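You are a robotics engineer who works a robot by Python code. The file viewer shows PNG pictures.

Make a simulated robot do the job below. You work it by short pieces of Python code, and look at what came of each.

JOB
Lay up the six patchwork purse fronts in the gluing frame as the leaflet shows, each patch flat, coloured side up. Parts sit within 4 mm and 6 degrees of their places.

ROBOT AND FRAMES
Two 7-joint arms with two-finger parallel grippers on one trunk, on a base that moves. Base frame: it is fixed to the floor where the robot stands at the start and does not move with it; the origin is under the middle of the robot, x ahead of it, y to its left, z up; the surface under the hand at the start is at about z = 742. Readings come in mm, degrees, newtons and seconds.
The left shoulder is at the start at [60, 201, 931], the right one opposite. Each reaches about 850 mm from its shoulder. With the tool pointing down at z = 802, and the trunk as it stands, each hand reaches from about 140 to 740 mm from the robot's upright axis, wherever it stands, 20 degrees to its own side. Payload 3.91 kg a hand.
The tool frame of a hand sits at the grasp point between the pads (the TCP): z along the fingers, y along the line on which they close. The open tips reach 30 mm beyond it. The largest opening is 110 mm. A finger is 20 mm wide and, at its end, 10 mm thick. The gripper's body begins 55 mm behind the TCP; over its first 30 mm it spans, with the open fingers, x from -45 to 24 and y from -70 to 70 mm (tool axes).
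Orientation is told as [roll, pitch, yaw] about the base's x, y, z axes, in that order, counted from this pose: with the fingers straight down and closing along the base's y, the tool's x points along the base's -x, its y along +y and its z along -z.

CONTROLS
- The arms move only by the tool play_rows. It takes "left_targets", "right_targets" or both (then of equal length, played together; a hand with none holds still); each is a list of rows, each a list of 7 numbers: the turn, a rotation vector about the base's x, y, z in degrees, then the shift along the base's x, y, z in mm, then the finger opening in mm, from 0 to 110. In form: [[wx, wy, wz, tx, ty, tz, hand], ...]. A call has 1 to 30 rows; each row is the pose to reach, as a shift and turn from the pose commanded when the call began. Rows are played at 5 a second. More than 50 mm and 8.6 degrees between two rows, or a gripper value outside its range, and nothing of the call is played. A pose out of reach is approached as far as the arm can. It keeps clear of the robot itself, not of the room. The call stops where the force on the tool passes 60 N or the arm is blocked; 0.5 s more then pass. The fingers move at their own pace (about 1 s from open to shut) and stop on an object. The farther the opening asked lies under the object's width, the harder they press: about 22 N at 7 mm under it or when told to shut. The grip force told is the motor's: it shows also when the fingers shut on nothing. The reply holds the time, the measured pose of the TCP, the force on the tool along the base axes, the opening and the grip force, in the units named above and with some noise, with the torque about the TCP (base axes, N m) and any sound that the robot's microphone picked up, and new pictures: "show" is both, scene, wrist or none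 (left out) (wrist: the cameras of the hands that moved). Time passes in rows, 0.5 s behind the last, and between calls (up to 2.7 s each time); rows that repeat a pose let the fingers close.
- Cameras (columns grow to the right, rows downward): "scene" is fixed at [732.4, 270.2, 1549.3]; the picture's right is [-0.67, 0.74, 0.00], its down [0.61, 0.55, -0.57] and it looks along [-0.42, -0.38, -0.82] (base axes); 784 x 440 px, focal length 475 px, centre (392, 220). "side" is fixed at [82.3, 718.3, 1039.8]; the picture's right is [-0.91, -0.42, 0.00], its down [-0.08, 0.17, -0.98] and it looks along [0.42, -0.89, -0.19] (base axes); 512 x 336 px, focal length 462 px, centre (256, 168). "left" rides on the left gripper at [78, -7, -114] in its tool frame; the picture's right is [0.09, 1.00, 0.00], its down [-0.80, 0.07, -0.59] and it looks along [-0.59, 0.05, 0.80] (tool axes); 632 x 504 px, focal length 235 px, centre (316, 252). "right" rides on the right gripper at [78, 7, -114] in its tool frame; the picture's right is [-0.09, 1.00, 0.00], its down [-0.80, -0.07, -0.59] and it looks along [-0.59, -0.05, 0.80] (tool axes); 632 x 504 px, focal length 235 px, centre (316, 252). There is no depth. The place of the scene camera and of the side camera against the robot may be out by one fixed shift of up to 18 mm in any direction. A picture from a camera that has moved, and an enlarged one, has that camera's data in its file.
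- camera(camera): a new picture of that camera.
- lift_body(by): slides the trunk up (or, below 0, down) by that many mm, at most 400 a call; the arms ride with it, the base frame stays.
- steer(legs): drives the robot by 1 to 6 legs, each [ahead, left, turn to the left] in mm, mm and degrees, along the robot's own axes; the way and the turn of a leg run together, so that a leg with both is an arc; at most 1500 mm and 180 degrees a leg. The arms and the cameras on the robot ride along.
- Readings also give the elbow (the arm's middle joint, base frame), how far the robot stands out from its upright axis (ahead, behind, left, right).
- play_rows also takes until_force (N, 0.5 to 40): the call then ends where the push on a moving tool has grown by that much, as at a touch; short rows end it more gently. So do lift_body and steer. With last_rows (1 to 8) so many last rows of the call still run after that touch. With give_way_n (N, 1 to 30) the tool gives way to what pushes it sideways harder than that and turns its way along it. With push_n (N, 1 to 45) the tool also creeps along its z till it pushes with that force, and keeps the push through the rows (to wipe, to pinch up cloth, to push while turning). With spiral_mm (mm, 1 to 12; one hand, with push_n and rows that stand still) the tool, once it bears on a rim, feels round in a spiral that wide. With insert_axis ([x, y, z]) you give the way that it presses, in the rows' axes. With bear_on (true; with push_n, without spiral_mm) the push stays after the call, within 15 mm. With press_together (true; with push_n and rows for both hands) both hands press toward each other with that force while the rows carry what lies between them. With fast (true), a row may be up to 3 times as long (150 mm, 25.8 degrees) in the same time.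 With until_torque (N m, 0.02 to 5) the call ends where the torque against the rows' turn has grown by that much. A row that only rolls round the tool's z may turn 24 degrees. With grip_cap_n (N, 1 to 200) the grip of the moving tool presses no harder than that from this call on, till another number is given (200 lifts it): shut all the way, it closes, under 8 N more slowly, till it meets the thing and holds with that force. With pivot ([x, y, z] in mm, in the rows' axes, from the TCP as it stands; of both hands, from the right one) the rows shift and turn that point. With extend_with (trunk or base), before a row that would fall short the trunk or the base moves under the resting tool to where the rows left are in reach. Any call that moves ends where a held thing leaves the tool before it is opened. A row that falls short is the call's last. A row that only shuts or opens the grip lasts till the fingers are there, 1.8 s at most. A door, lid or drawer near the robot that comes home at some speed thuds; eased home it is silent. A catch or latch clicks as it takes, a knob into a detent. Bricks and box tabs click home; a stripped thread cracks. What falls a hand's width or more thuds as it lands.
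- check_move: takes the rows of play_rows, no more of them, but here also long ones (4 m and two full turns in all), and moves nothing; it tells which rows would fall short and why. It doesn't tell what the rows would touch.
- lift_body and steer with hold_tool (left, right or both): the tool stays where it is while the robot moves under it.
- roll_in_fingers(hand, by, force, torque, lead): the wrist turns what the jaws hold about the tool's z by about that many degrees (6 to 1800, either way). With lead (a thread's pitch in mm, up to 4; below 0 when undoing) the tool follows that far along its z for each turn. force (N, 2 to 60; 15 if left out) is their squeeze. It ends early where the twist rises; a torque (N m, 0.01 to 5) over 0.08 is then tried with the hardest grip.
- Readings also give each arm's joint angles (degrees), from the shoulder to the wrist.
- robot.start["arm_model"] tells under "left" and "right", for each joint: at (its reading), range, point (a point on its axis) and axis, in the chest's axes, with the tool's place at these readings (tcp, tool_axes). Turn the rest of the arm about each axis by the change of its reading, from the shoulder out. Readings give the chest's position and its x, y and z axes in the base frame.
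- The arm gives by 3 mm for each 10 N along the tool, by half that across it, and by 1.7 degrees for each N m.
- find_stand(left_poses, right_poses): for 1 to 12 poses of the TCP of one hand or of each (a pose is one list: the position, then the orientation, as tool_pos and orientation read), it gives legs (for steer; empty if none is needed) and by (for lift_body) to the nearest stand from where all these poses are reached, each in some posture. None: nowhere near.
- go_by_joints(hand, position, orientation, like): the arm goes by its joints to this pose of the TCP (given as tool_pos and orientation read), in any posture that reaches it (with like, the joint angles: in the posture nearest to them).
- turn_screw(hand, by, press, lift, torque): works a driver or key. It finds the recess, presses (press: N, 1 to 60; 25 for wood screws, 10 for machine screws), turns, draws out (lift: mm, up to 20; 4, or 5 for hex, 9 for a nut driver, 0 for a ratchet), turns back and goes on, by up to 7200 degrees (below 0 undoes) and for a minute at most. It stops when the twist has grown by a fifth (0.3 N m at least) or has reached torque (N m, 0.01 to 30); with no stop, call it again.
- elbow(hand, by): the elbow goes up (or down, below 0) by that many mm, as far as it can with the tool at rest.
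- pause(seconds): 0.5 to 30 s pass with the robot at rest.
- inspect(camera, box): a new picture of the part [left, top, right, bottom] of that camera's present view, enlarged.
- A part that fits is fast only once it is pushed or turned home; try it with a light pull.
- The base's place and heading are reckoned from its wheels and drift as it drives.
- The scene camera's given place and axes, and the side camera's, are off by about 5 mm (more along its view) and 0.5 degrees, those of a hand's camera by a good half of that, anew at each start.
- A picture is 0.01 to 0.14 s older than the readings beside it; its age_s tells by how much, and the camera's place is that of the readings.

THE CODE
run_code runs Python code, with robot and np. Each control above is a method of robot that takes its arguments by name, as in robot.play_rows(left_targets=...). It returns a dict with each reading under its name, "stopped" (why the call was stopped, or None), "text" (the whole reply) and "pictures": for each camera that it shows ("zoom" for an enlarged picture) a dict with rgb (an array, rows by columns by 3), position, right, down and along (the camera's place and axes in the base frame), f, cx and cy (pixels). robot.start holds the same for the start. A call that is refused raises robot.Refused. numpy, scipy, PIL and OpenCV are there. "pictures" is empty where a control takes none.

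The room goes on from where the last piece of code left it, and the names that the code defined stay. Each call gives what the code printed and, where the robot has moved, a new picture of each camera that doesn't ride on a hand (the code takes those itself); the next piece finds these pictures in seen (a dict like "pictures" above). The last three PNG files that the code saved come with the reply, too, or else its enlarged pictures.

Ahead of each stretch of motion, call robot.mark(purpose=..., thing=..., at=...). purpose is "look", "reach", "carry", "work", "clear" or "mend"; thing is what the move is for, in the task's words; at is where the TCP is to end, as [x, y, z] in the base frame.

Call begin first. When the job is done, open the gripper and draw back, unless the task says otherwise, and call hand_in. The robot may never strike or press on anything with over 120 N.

Request:
begin()

```text
The code runs in /workdir/runs/start0.
time_s: 0.0
left_tool_pos: [468.2, 138.6, 991.0]
left_orientation: [0.0, 0.1, -0.1]
left_contact_force: [0.0, -0.6, 1.2]
left_ft_torque: [0.02, 0.0, -0.01]
left_grip_width: 109.9
left_grasp_force: 0.0
left_joint angles: [-20.1, 23.1, 0.4, 82.2, -19.1, 82.4, 24.3]
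left_elbow: [183.5, 265.1, 1238.5]
right_tool_pos: [365.2, -254.6, 978.6]
right_orientation: [0.0, 0.2, 0.1]
right_contact_force: [-0.4, 1.1, -0.1]
right_ft_torque: [0.0, 0.02, -0.01]
right_grip_width: 110.1
right_grasp_force: 0.0
right_joint angles: [-2.6, 0.9, 4.4, 104.4, -20.4, 78.1, 11.8]
right_elbow: [64.4, -317.5, 1250.0]
trunk travel left (down, up): [-375.0, 215.0]
robot x, y, heading: [-2.8, -0.3, 0.1]
stands out: [518.0, 287.0, 336.0, 384.0]
chest position: [1.1, -0.2, 930.9]
chest axes: [[1.0, 0.0, -0.0015], [0.0, 1.0, 0.0003], [0.0015, -0.0003, 1.0]]
at 0 s; pictures: scene, side
```

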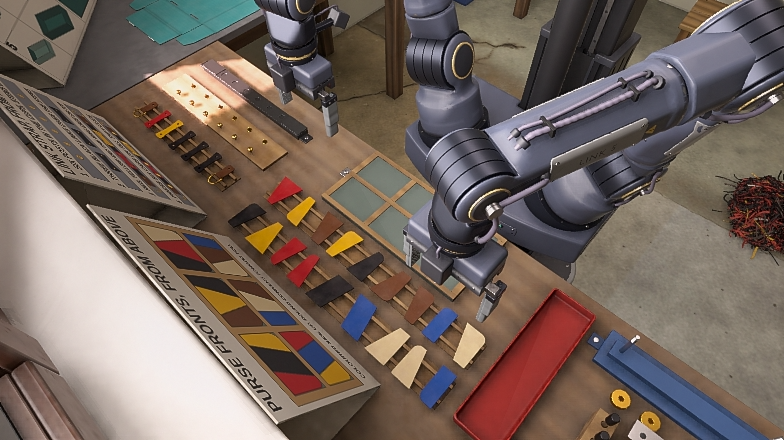

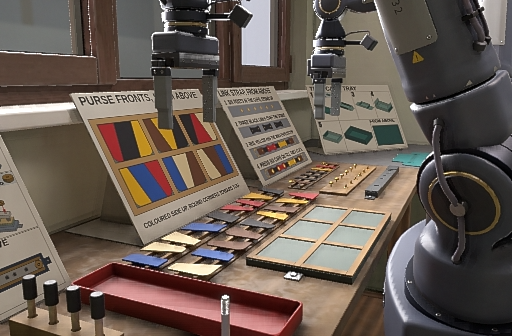

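```python
from PIL import Image
import cv2, json
print(robot.start.keys())
for k,v in robot.start['pictures'].items(): print(k,{a:b for a,b in v.items() if a!='rgb'})
def sv(p,name): Image.fromarray(p['rgb'] if isinstance(p,dict) else p).save(name)
r=robot.inspect(camera='side',box=[60,80,260,250]); sv(r['pictures']['zoom'],'a.png'); print(r['text'])
r=robot.inspect(camera='scene',box=[80,195,390,430]); sv(r['pictures']['zoom'],'b.png'); print(r['pictures']['zoom']['rgb'].shape)
r=robot.camera(camera='left'); sv(r['pictures']['left'],'c.png')
```

```text
dict_keys(['stopped', 'text', 'time_s', 'left_tool_pos', 'left_orientation', 'left_contact_force', 'left_ft_torque', 'left_grip_width', 'left_grasp_force', 'left_joint angles', 'left_elbow', 'right_tool_pos', 'right_orientation', 'right_contact_force', 'right_ft_torque', 'right_grip_width', 'right_grasp_force', 'right_joint angles', 'right_elbow', 'trunk travel left (down, up)', 'robot x, y, heading', 'stands out', 'chest position', 'chest axes', 'pictures', 'arm_model'])
scene {'position': array([ 732.4,  270.2, 1549.3]), 'right': array([-0.6695,  0.7428,  0.    ]), 'down': array([ 0.6114,  0.5512, -0.5678]), 'along': array([-0.4217, -0.3801, -0.8232]), 'f': 475.0, 'cx': 392.0, 'cy': 220.0, 'age_s': 0.078}
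right {'position': array([ 286.8, -248.1, 1092.9]), 'right': array([0.0872, 0.9962, 0.0017]), 'down': array([ 0.8023, -0.0713,  0.5927]), 'along': array([ 0.5905, -0.0503, -0.8054]), 'f': 235.0, 'cx': 316.0, 'cy': 252.0, 'age_s': 0.02}
left {'position': array([ 390.8,  130.6, 1105.2]), 'right': array([-9.000e-02,  9.959e-01,  8.000e-04]), 'down': array([0.8009, 0.072 , 0.5945]), 'along': array([ 0.592 ,  0.0542, -0.8041]), 'f': 235.0, 'cx': 316.0, 'cy': 252.0, 'age_s': 0.045}
side {'position': array([  82.3,  718.3, 1039.8]), 'right': array([-0.9056, -0.4242,  0.    ]), 'down': array([-0.0799,  0.1706, -0.9821]), 'along': array([ 0.4166, -0.8894, -0.1884]), 'f': 461.6, 'cx': 256.0, 'cy': 168.0, 'age_s': 0.059}
1.98 times; it has an f, cx and cy of its own
(440, 784, 3)
at 0 s; pictures: a.png, b.png, c.png
```

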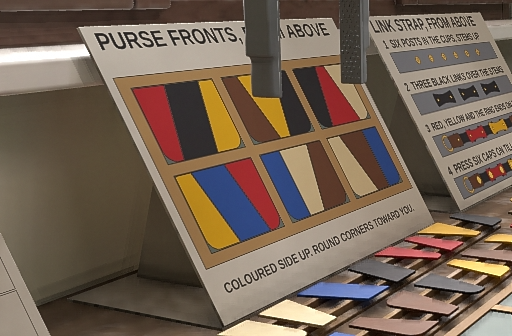

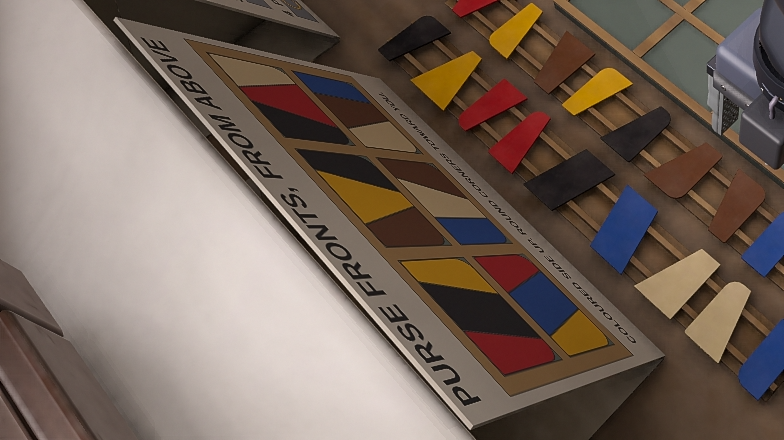

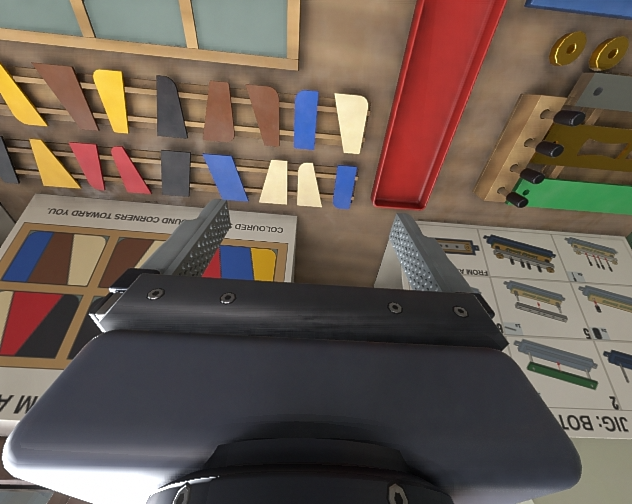

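```python
r=robot.camera(camera='right'); sv(r['pictures']['right'],'c.png')
R0=r['pictures']['right']
r=robot.inspect(camera='scene',box=[215,165,375,315]); Z1=r['pictures']['zoom']; sv(Z1,'a.png'); print(r['text'],{a:b for a,b in Z1.items() if a!='rgb'})
r=robot.inspect(camera='scene',box=[320,260,500,415]); Z2=r['pictures']['zoom']; sv(Z2,'b.png'); print(r['text'])
print(robot.start['arm_model'])
```

```text
2.93 times; it has an f, cx and cy of its own {'position': array([ 732.4,  270.2, 1549.3]), 'right': array([-0.6695,  0.7428,  0.    ]), 'down': array([ 0.6114,  0.5512, -0.5678]), 'along': array([-0.4217, -0.3801, -0.8232]), 'f': 1393.4, 'cx': 676.5, 'cy': 161.3, 'age_s': 0.078}
2.84 times; it has an f, cx and cy of its own
{'left': {'at': [-20.06, 23.11, 0.41, 82.19, -19.11, 82.36, 24.29], 'range': [[-129.0, 129.0], [-84.0, 118.0], [-147.0, 147.0], [2.0, 152.0], [-164.0, 164.0], [-115.0, 115.0], [-172.0, 172.0]], 'point': [[58.9, 146.4, -150.9], [58.6, 201.7, 0.3], [95.9, 220.9, 92.6], [182.8, 265.6, 308.1], [273.0, 224.9, 295.0], [464.8, 138.5, 267.3], [464.9, 138.5, 197.3]], 'axis': [[-0.0014, 0.3432, 0.9393], [0.3434, 0.8823, -0.3219], [-0.3673, -0.1892, -0.9107], [0.3496, 0.8792, -0.3237], [-0.9038, 0.4075, 0.1307], [0.4112, 0.9116, 0.001], [-0.0026, 0.0001, 1.0]], 'slides': [False, False, False, False, False, False, False], 'tcp': [465.3, 138.5, 62.3], 'tool_axes': [[-1.0, -0.0001, -0.0026], [-0.0001, 1.0, -0.0001], [0.0026, -0.0001, -1.0]]}, 'right': {'at': [-2.62, 0.89, 4.36, 104.36, -20.43, 78.05, 11.83], 'range': [[-129.0, 129.0], [-84.0, 118.0], [-147.0, 147.0], [2.0, 152.0], [-164.0, 164.0], [-115.0, 115.0], [-172.0, 172.0]], 'point': [[58.9, -146.0, -150.8], [58.6, -201.1, 0.4], [60.1, -235.8, 95.6], [63.4, -316.7, 318.0], [159.0, -296.7, 297.5], [362.3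, -254.1, 253.9], [362.4, -254.2, 183.9]], 'axis': [[0.0014, 0.3426, -0.9395], [-0.0463, 0.9385, 0.3422], [0.014, -0.3419, 0.9396], [-0.1221, 0.9321, 0.341], [0.9579, 0.2006, -0.2053], [-0.205, 0.9788, -0.0006], [0.0019, -0.0002, -1.0]], 'slides': [False, False, False, False, False, False, False], 'tcp': [362.6, -254.2, 48.9], 'tool_axes': [[-1.0, -0.0001, -0.0019], [-0.0001, 1.0, -0.0003], [0.0019, -0.0002, -1.0]]}}
at 0 s; pictures: c.png, a.png, b.png
```

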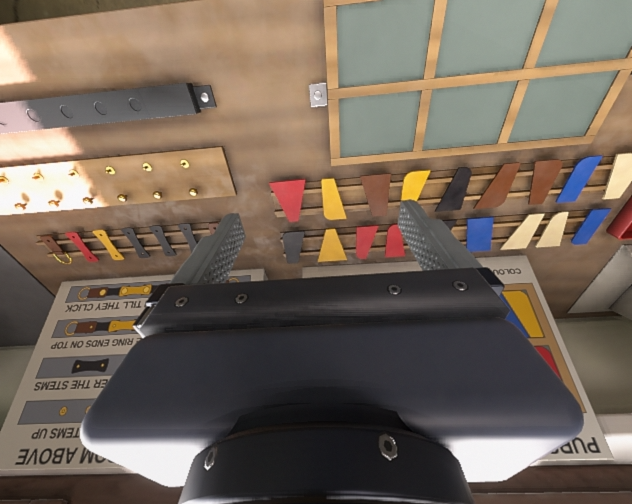

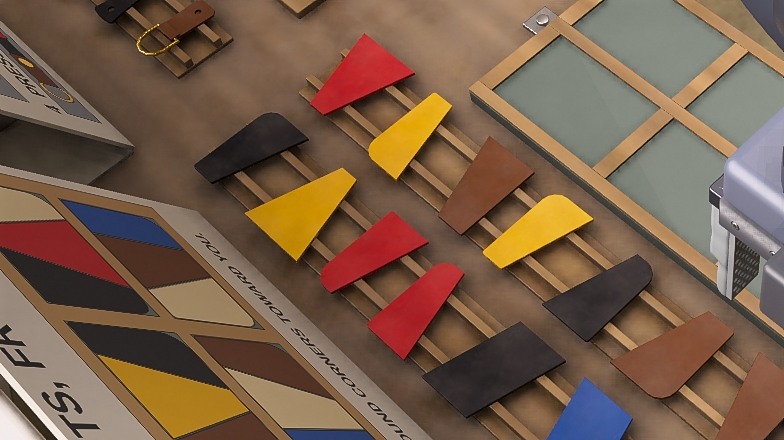

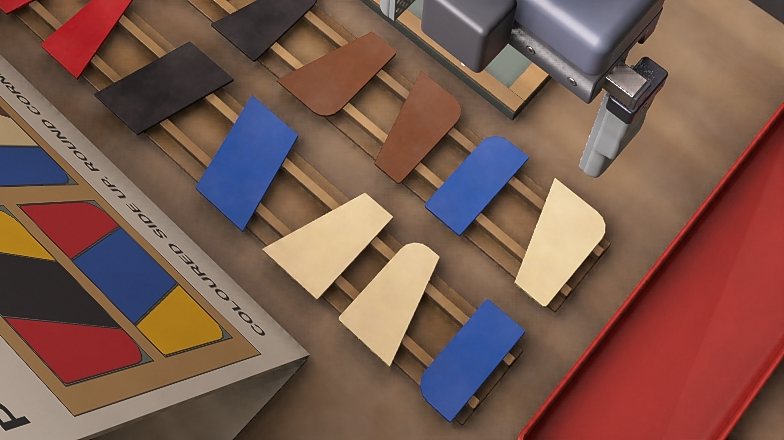

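```python
def proj(p,P):
    P=np.asarray(P,float); d=P-p['position']
    z=d@p['along']
    return np.stack([p['cx']+p['f']*(d@p['right'])/z, p['cy']+p['f']*(d@p['down'])/z],-1)
def ray(p,uv):
    uv=np.asarray(uv,float)
    return p['along']+((uv[...,0:1]-p['cx'])/p['f'])*p['right']+((uv[...,1:2]-p['cy'])/p['f'])*p['down']
def back(p,uv,z):
    d=ray(p,uv); t=(z-p['position'][2])/d[...,2:3]
    return p['position']+t*d
def ortho(ps,x0,x1,y0,y1,z,s):
    # picture: up = +x, left = +y
    if isinstance(ps,dict): ps=[ps]
    H=int((x1-x0)*s); W=int((y1-y0)*s)
    X=x1-(np.arange(H)+.5)/s; Y=y1-(np.arange(W)+.5)/s
    G=np.stack([X[:,None]+0*Y[None],Y[None]+0*X[:,None],np.full((H,W),z)],-1)
    out=np.zeros((H,W,3),np.uint8); best=np.full((H,W),-1.)
    for p in ps:
        uv=(proj(p,G)-0.5).astype(np.float32)
        im=cv2.remap(p['rgb'],uv[...,0],uv[...,1],cv2.INTER_CUBIC)
        h,w=p['rgb'].shape[:2]
        m=np.minimum(np.minimum(uv[...,0],w-1-uv[...,0]),np.minimum(uv[...,1],h-1-uv[...,1]))
        m[((G-p['position'])@p['along'])<0]=-1
        k=(m>best)&(m>0); out[k]=im[k]; best[k]=m[k]
    return out
def tiles(cam,x0,y0,x1,y1,w,h,ov=8):
    T=[]
    y=y0
    while True:
        x=x0
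        while True:
            T.append(robot.inspect(camera=cam,box=[x,y,x+w,y+h])['pictures']['zoom'])
            if x+w>=x1: break
            x+=w-ov
        if y+h>=y1: break
        y+=h-ov
    return T
T0=tiles('scene',80,140,520,425,131,74)
print(len(T0))
o=ortho(T0,290,640,-300,220,754,3); sv(o,'a.png')
```

```text
Traceback (most recent call last):
  File "code3", line 39, in <module>
    T0=tiles('scene',80,140,520,425,131,74)
  File "code3", line 33, in tiles
    T.append(robot.inspect(camera=cam,box=[x,y,x+w,y+h])['pictures']['zoom'])
             ~~~~~~~~~~~~~^^^^^^^^^^^^^^^^^^^^^^^^^^^^^^
Refused: 478 is not a number from 0 to 440
at 0 s; pictures: 021_zoom.png, 022_zoom.png, 023_zoom.png
```

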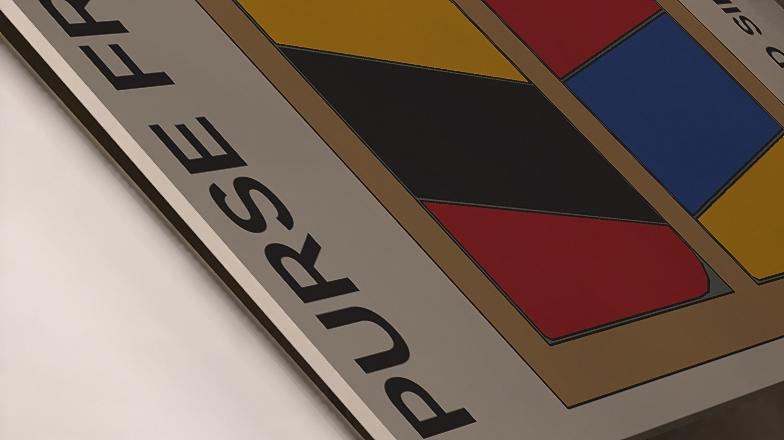

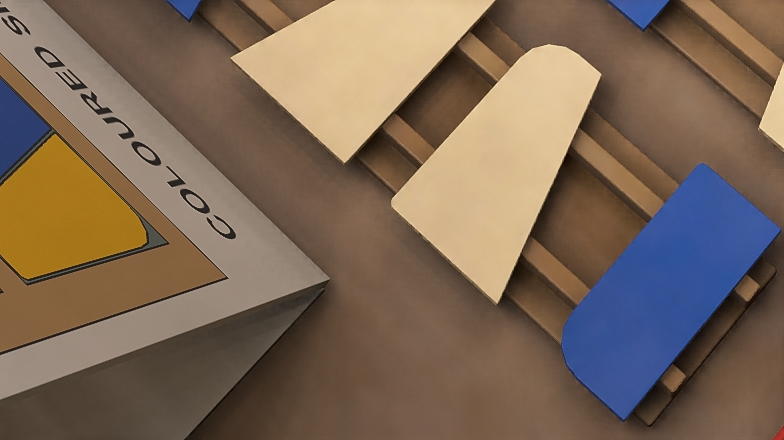

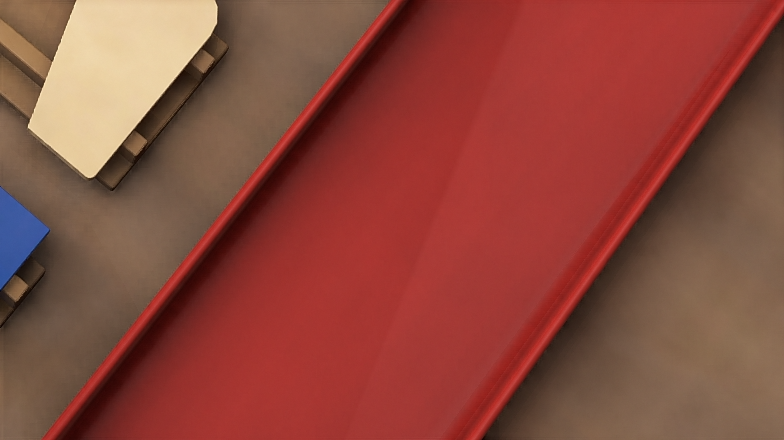

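```python
SZ={'scene':(784,440),'side':(512,336),'left':(632,504),'right':(632,504)}
def tiles(cam,x0,y0,x1,y1,w,h,ov=8):
    T=[]; W,H=SZ[cam]
    nx=max(1,int(np.ceil((x1-x0-ov)/(w-ov)))); ny=max(1,int(np.ceil((y1-y0-ov)/(h-ov))))
    for y in np.linspace(y0,max(y0,y1-h),ny):
        for x in np.linspace(x0,max(x0,x1-w),nx):
            xx=int(min(x,W-w)); yy=int(min(y,H-h))
            T.append(robot.inspect(camera=cam,box=[xx,yy,xx+w,yy+h])['pictures']['zoom'])
    return T
T0=tiles('scene',80,140,520,425,131,74)
print(len(T0))
o=ortho(T0,250,620,-280,200,754,3); sv(o,'a.png')
L0=robot.camera(camera='left')['pictures']['left']
o=ortho(L0,250,620,-280,200,754,3); sv(o,'b.png')
o=ortho(R0,250,620,-280,200,754,3); sv(o,'c.png')
```

```text
20
at 0 s; pictures: a.png, b.png, c.png
```

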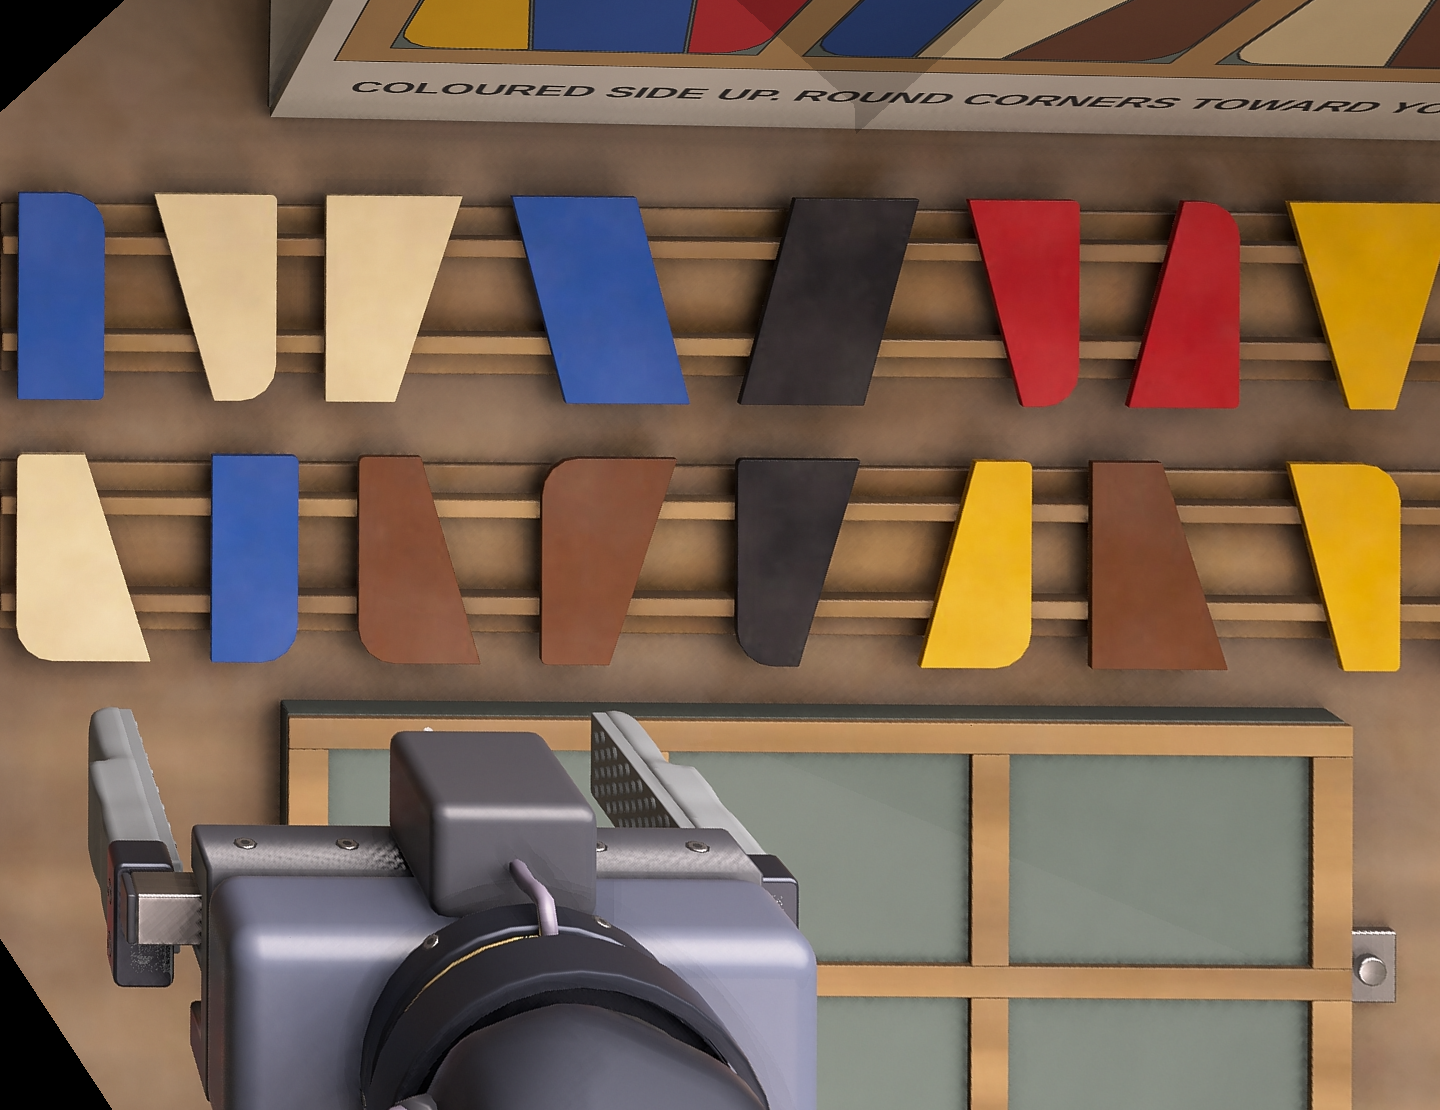

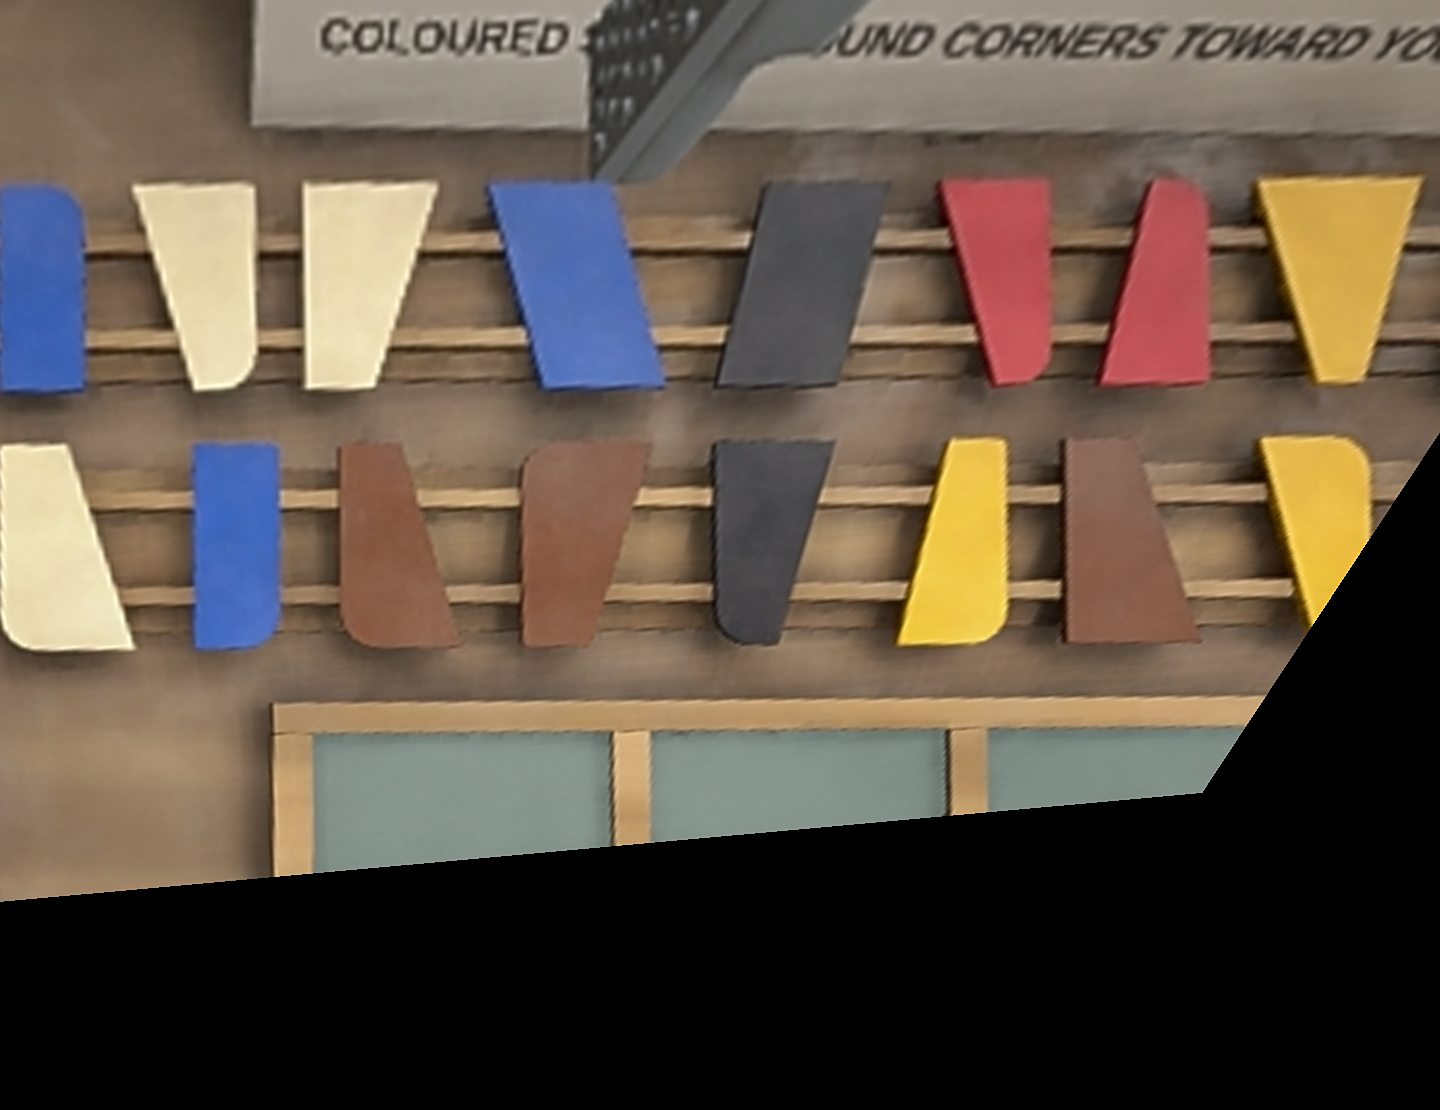

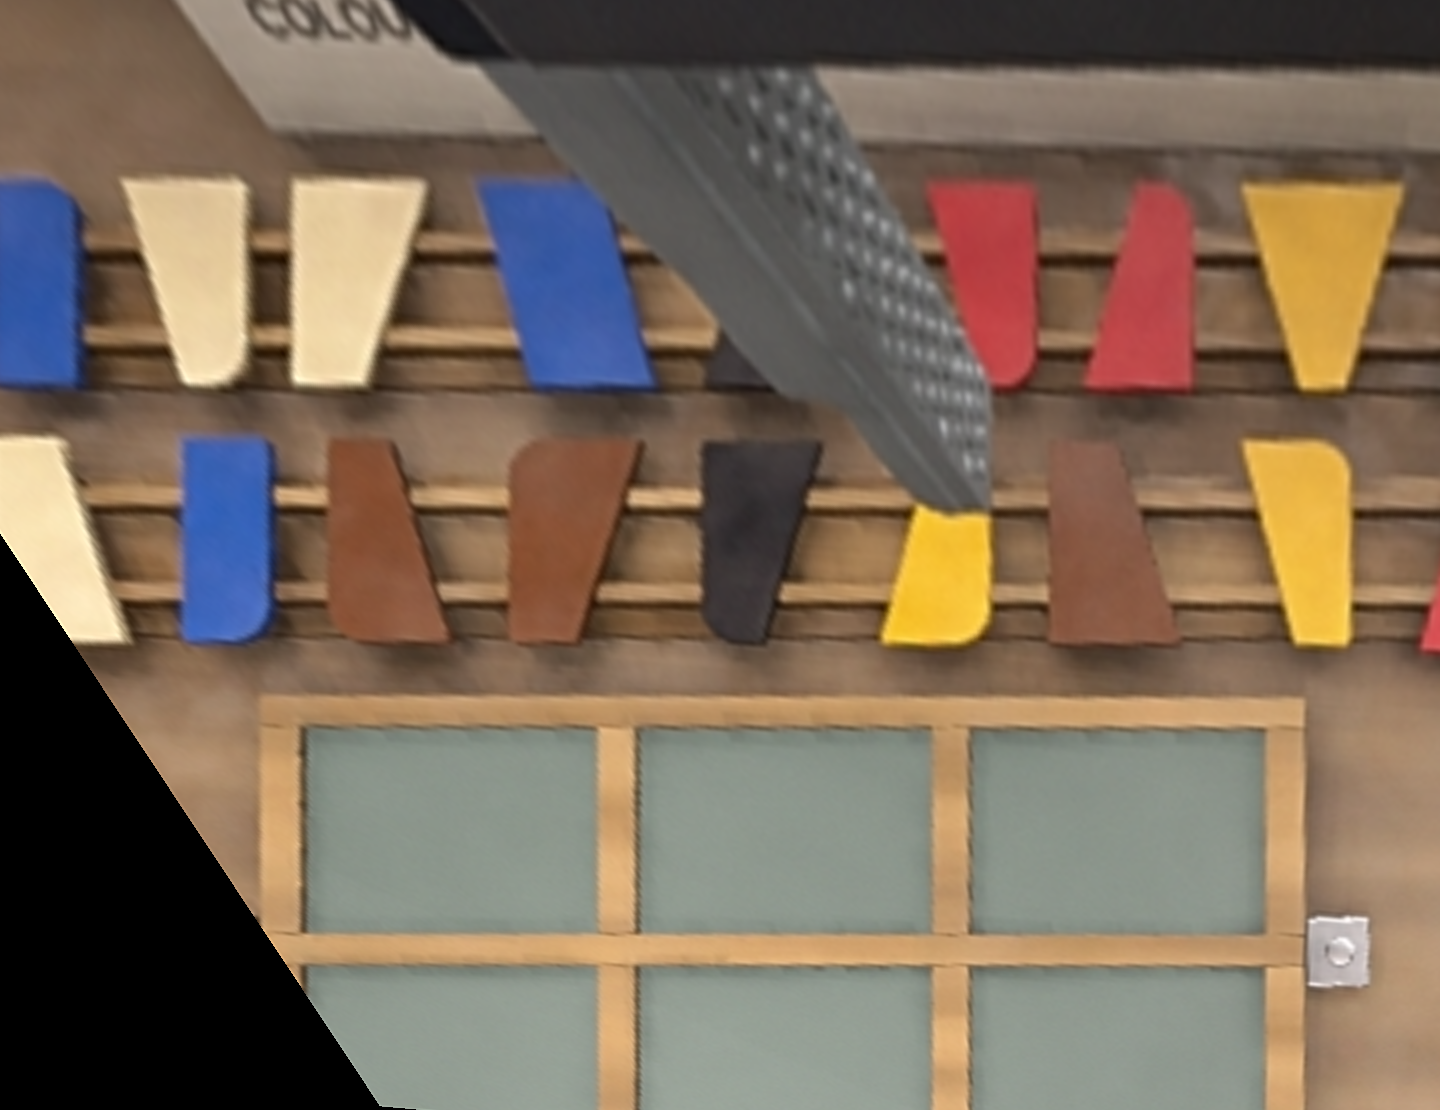

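```python
S0=robot.start['pictures']['scene']
def warp(ps,base,Hm,W,H):
    # Hm maps out px -> base picture px
    g=np.stack(np.meshgrid(np.arange(W)+.5,np.arange(H)+.5),-1)
    q=np.concatenate([g,np.ones((H,W,1))],-1)@Hm.T; q=q[...,:2]/q[...,2:]
    G=base['position']+500*ray(base,q)
    out=np.zeros((H,W,3),np.uint8); best=np.full((H,W),-1.)
    for p in ps:
        uv=(proj(p,G)-0.5).astype(np.float32)
        im=cv2.remap(p['rgb'],uv[...,0],uv[...,1],cv2.INTER_CUBIC)
        h,w=p['rgb'].shape[:2]
        m=np.minimum(np.minimum(uv[...,0],w-1-uv[...,0]),np.minimum(uv[...,1],h-1-uv[...,1]))
        k=(m>best)&(m>0); out[k]=im[k]; best[k]=m[k]
    return out
zb=robot.inspect(camera='scene',box=[80,195,390,430])['pictures']['zoom']
cz=np.array([[497,397],[185,38],[352,76],[634,355]],float) # TL,TR,BR,BL
cb=proj(S0,zb['position']+500*ray(zb,cz))
Hm=cv2.getPerspectiveTransform(np.float32([[50,50],[1094,50],[1094,560],[50,560]]),np.float32(cb))
o=warp(T0,S0,Hm,1150,640); o=np.clip(o*1.5,0,255).astype(np.uint8); sv(o,'a.png')
o=ortho(T0,230,620,-420,220,754,2); sv(o,'b.png')
z=robot.inspect(camera='side',box=[235,235,320,291])['pictures']['zoom']; sv(z,'c.png')
```

```text
at 0 s; pictures: a.png, b.png, c.png
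```

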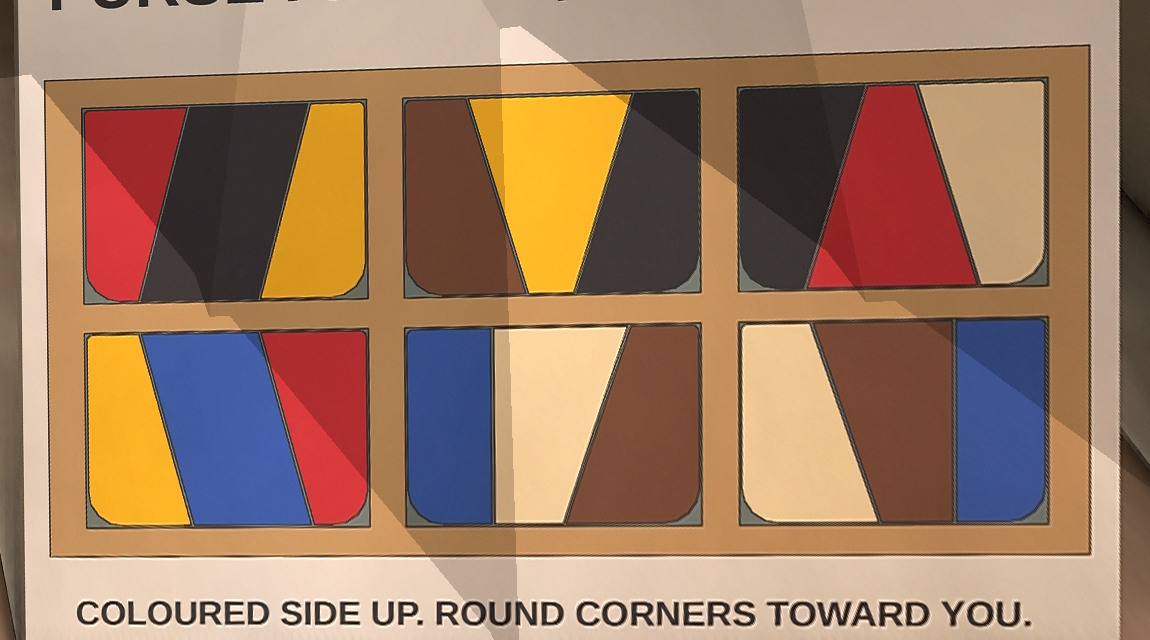

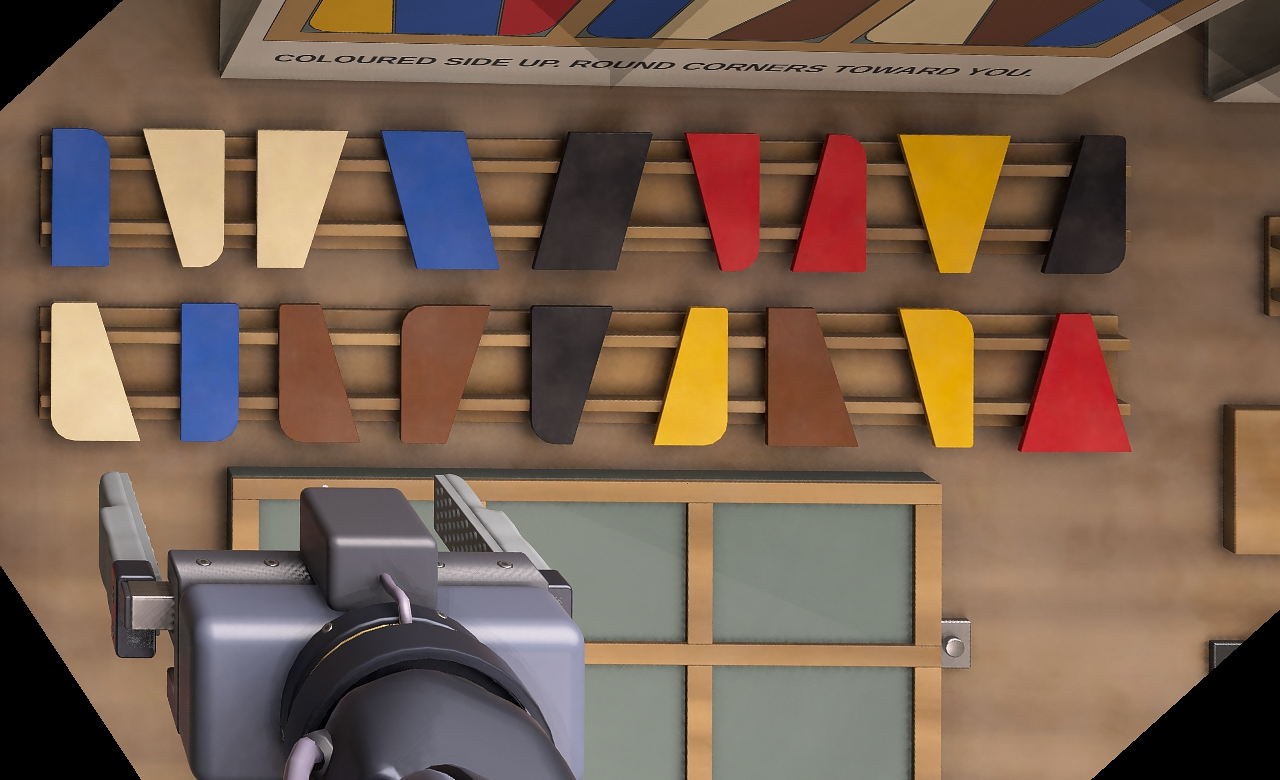

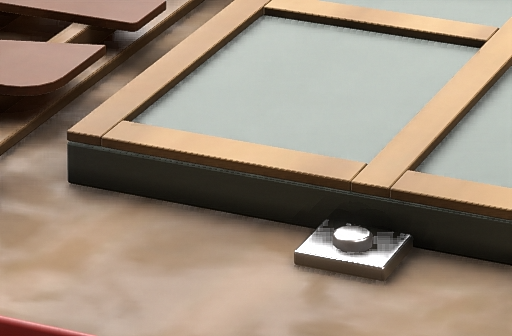

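```python
import time
t=time.time()
TR0=tiles('right',255,0,632,275,106,84)
TL0=tiles('left',0,0,380,215,106,84)
print(len(TR0),len(TL0),time.time()-t)
print([ (p['position'],p['along']) for p in TR0[:3]])
o=ortho(TR0,230,570,-360,210,754,2.5); sv(o,'a.png')
o=ortho(TL0,330,570,-360,210,754,2.5); sv(o,'b.png')
z=robot.inspect(camera='side',box=[160,235,245,291])['pictures']['zoom']; sv(cv2.resize(z['rgb'],None,fx=2,fy=2,interpolation=cv2.INTER_CUBIC),'c.png')
```

```text
16 12 12.172117471694946
[(array([ 286.8, -248.1, 1092.9]), array([ 0.5905, -0.0503, -0.8054])), (array([ 286.8, -248.1, 1092.9]), array([ 0.5905, -0.0503, -0.8054])), (array([ 286.8, -248.1, 1092.9]), array([ 0.5905, -0.0503, -0.8054]))]
at 0 s; pictures: a.png, b.png, c.png
```

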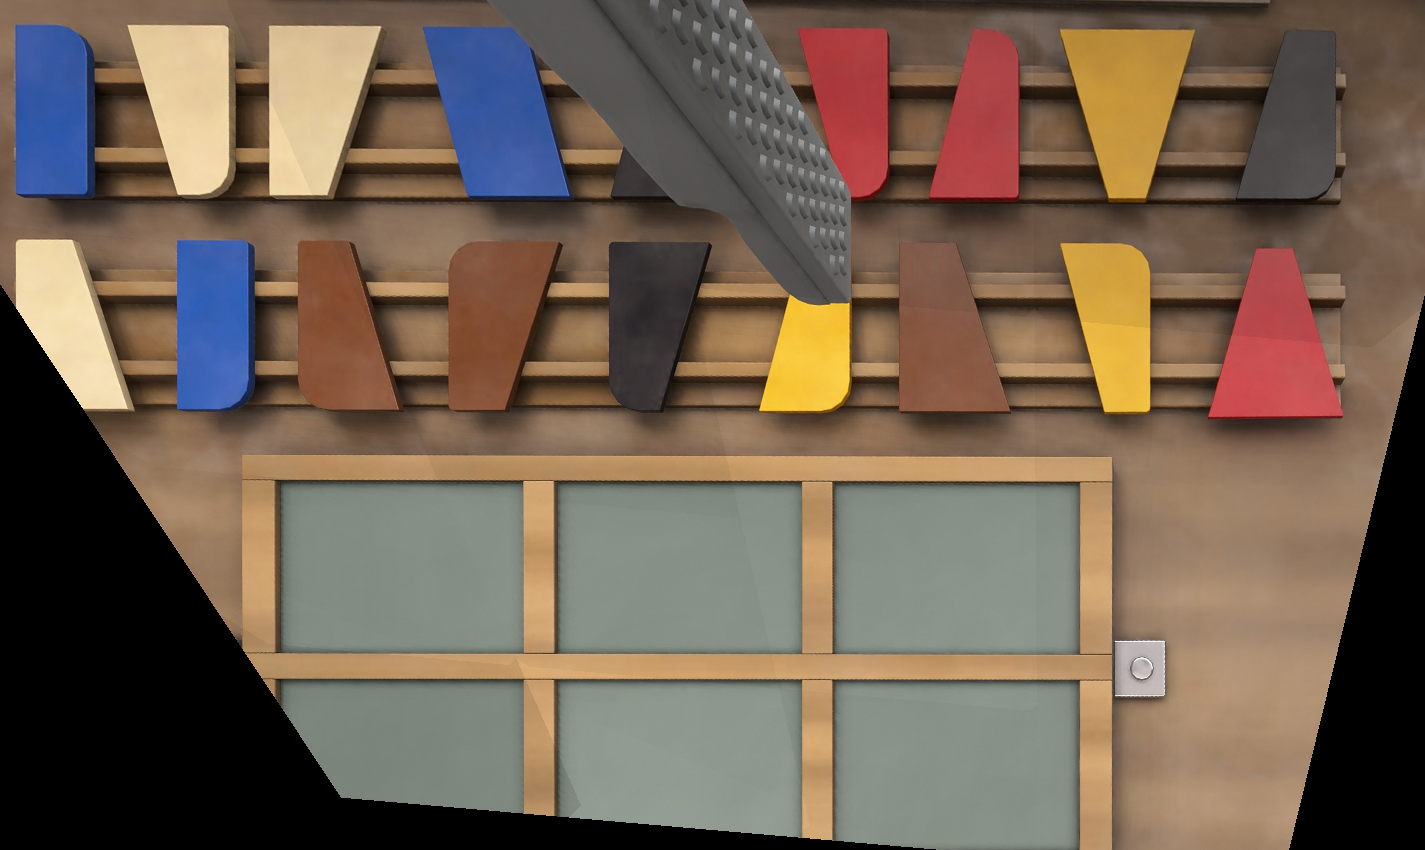

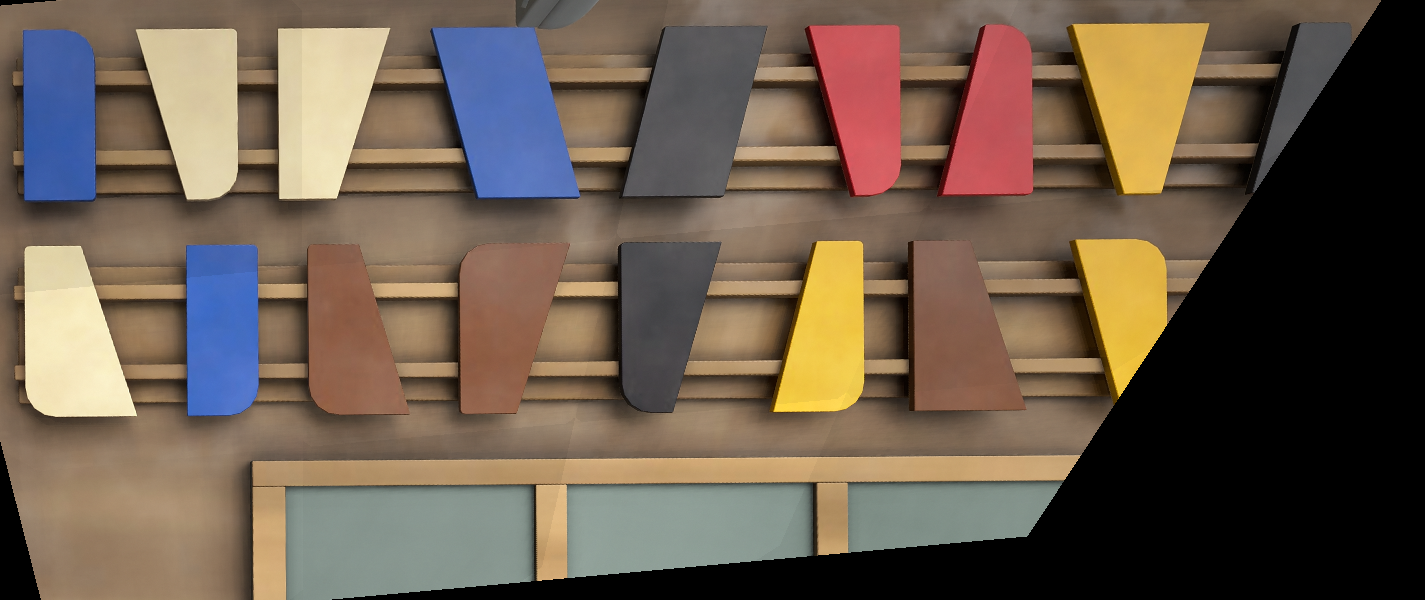

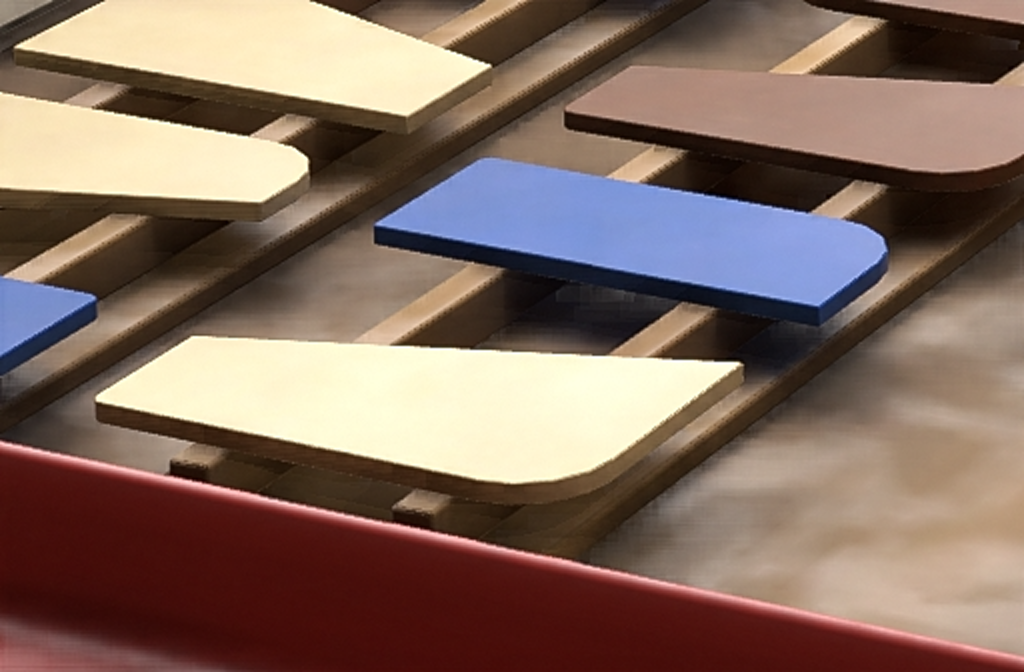

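```python
from scipy.spatial.transform import Rotation as Rot
from scipy.optimize import least_squares
from scipy.ndimage import map_coordinates, gaussian_filter1d
names=['F%d'%i for i in range(1,10)]+['N%d'%i for i in range(1,10)]
px=dict(F1=[(53,129),(110,129),(110,266),(53,266)],F2=[(144,129),(224,130),(224,267),(184,267)],
F3=[(258,130),(348,131),(304,268),(257,267)],F4=[(383,131),(464,131),(499,269),(419,269)],
F5=[(570,132),(653,133),(616,270),(535,269)],F6=[(687,133),(759,134),(759,271),(723,271)],
F7=[(831,134),(867,135),(866,272),(794,271)],F8=[(901,135),(1011,136),(971,273),(940,273)],
F9=[(1084,136),(1126,136),(1125,274),(1045,273)],N1=[(52,303),(97,303),(140,441),(51,440)],
N2=[(182,303),(239,304),(239,442),(181,441)],N3=[(280,304),(319,304),(360,442),(280,442)],
N4=[(402,305),(490,306),(446,444),(402,443)],N5=[(533,306),(613,306),(573,444),(533,444)],
N6=[(692,307),(728,308),(727,445),(656,445)],N7=[(769,308),(814,308),(858,446),(768,446)],
N8=[(902,309),(974,310),(973,447),(937,447)],N9=[(1060,314),(1090,314),(1131,452),(1021,451)])
rnd=dict(F1=1,F2=2,F6=2,F7=1,F9=2,N1=3,N2=2,N3=3,N4=0,N5=3,N6=2,N8=1) # index of the round corner
def Rc(p): return np.stack([p['right'],p['down'],p['along']],1)
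def orth(R):
    u,_,vt=np.linalg.svd(R); return u@vt
def corr(p,c):
    # c: 3 shift (mm) + 3 turn (deg) in the camera's own axes
    R=orth(Rc(p)); q=dict(p); q['position']=p['position']+R@c[:3]
    R2=R@Rot.from_rotvec(np.radians(c[3:6])).as_matrix()
    q['right'],q['down'],q['along']=R2.T
    return q
sw=lambda uv:np.array([620-uv[1]/2,220-uv[0]/2,754.])
hw=lambda uv:np.array([570-uv[1]/2.5,210-uv[0]/2.5,754.])
pts=[((144,129),(128,25),(136,29),0),((258,130),(269,26),(279,28),0),((901,135),(1060,29),(1074,24),0),((1011,136),(1195,30),(1209,23),0),
((1021,451),(1209,416),None,0),((1131,452),(1341,417),None,0),((768,446),(899,410),(913,409),0),((140,441),(128,409),(136,415),0),
((942,484),(1112,457),None,1),((232,478),(242,455),(253,461),1),((913,644),(1080,654),None,1)]
cams=[S0,R0,L0]
obs=[]
for i,p in enumerate(pts):
    for j in range(3):
        if p[j] is not None: obs.append((i,j,proj(cams[j],(sw if j==0 else hw)(p[j]))))
sig=[np.array([10,10,10,.5,.5,.5]),np.array([2,2,2,.3,.3,.3]),np.array([2,2,2,.3,.3,.3])]
def res(v):
    cs=[corr(cams[j],v[6*j:6*j+6]) for j in range(3)]; zz=v[18:20]; P=v[20:].reshape(-1,2)
    r=[(proj(cs[j],[*P[i],zz[pts[i][3]]])-uv)/0.2 for i,j,uv in obs]
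    return np.concatenate(r+[v[6*j:6*j+6]/sig[j] for j in range(3)])
v0=np.concatenate([np.zeros(18),[756,754],np.concatenate([sw(p[0])[:2] for p in pts])])
s=least_squares(res,v0); np.set_printoptions(precision=2,suppress=True,linewidth=150)
print(s.x[:18].reshape(3,6),s.x[18:20],s.x[20:].reshape(-1,2),np.std(s.fun))
C={'scene':s.x[:6].copy(),'right':s.x[6:12].copy(),'left':s.x[12:18].copy()}; zz0=s.x[18:20]
```

```text
[[ 5.03  6.54 13.01 -0.11 -0.14 -0.43]
 [-0.82  1.54 -2.07  0.22 -0.08 -0.22]
 [ 0.7  -0.93  1.8   0.15 -0.26  0.22]] [756.95 756.87] [[ 555.41  154.3 ]
 [ 555.37   98.37]
 [ 555.47 -215.48]
 [ 555.54 -268.99]
 [ 401.88 -275.06]
 [ 401.78 -328.01]
 [ 403.84 -151.43]
 [ 403.31  155.05]
 [ 385.45 -236.47]
 [ 385.    109.51]
 [ 306.86 -223.68]] 0.5594679673535512
at 0 s; pictures: none, as the robot has not moved
```

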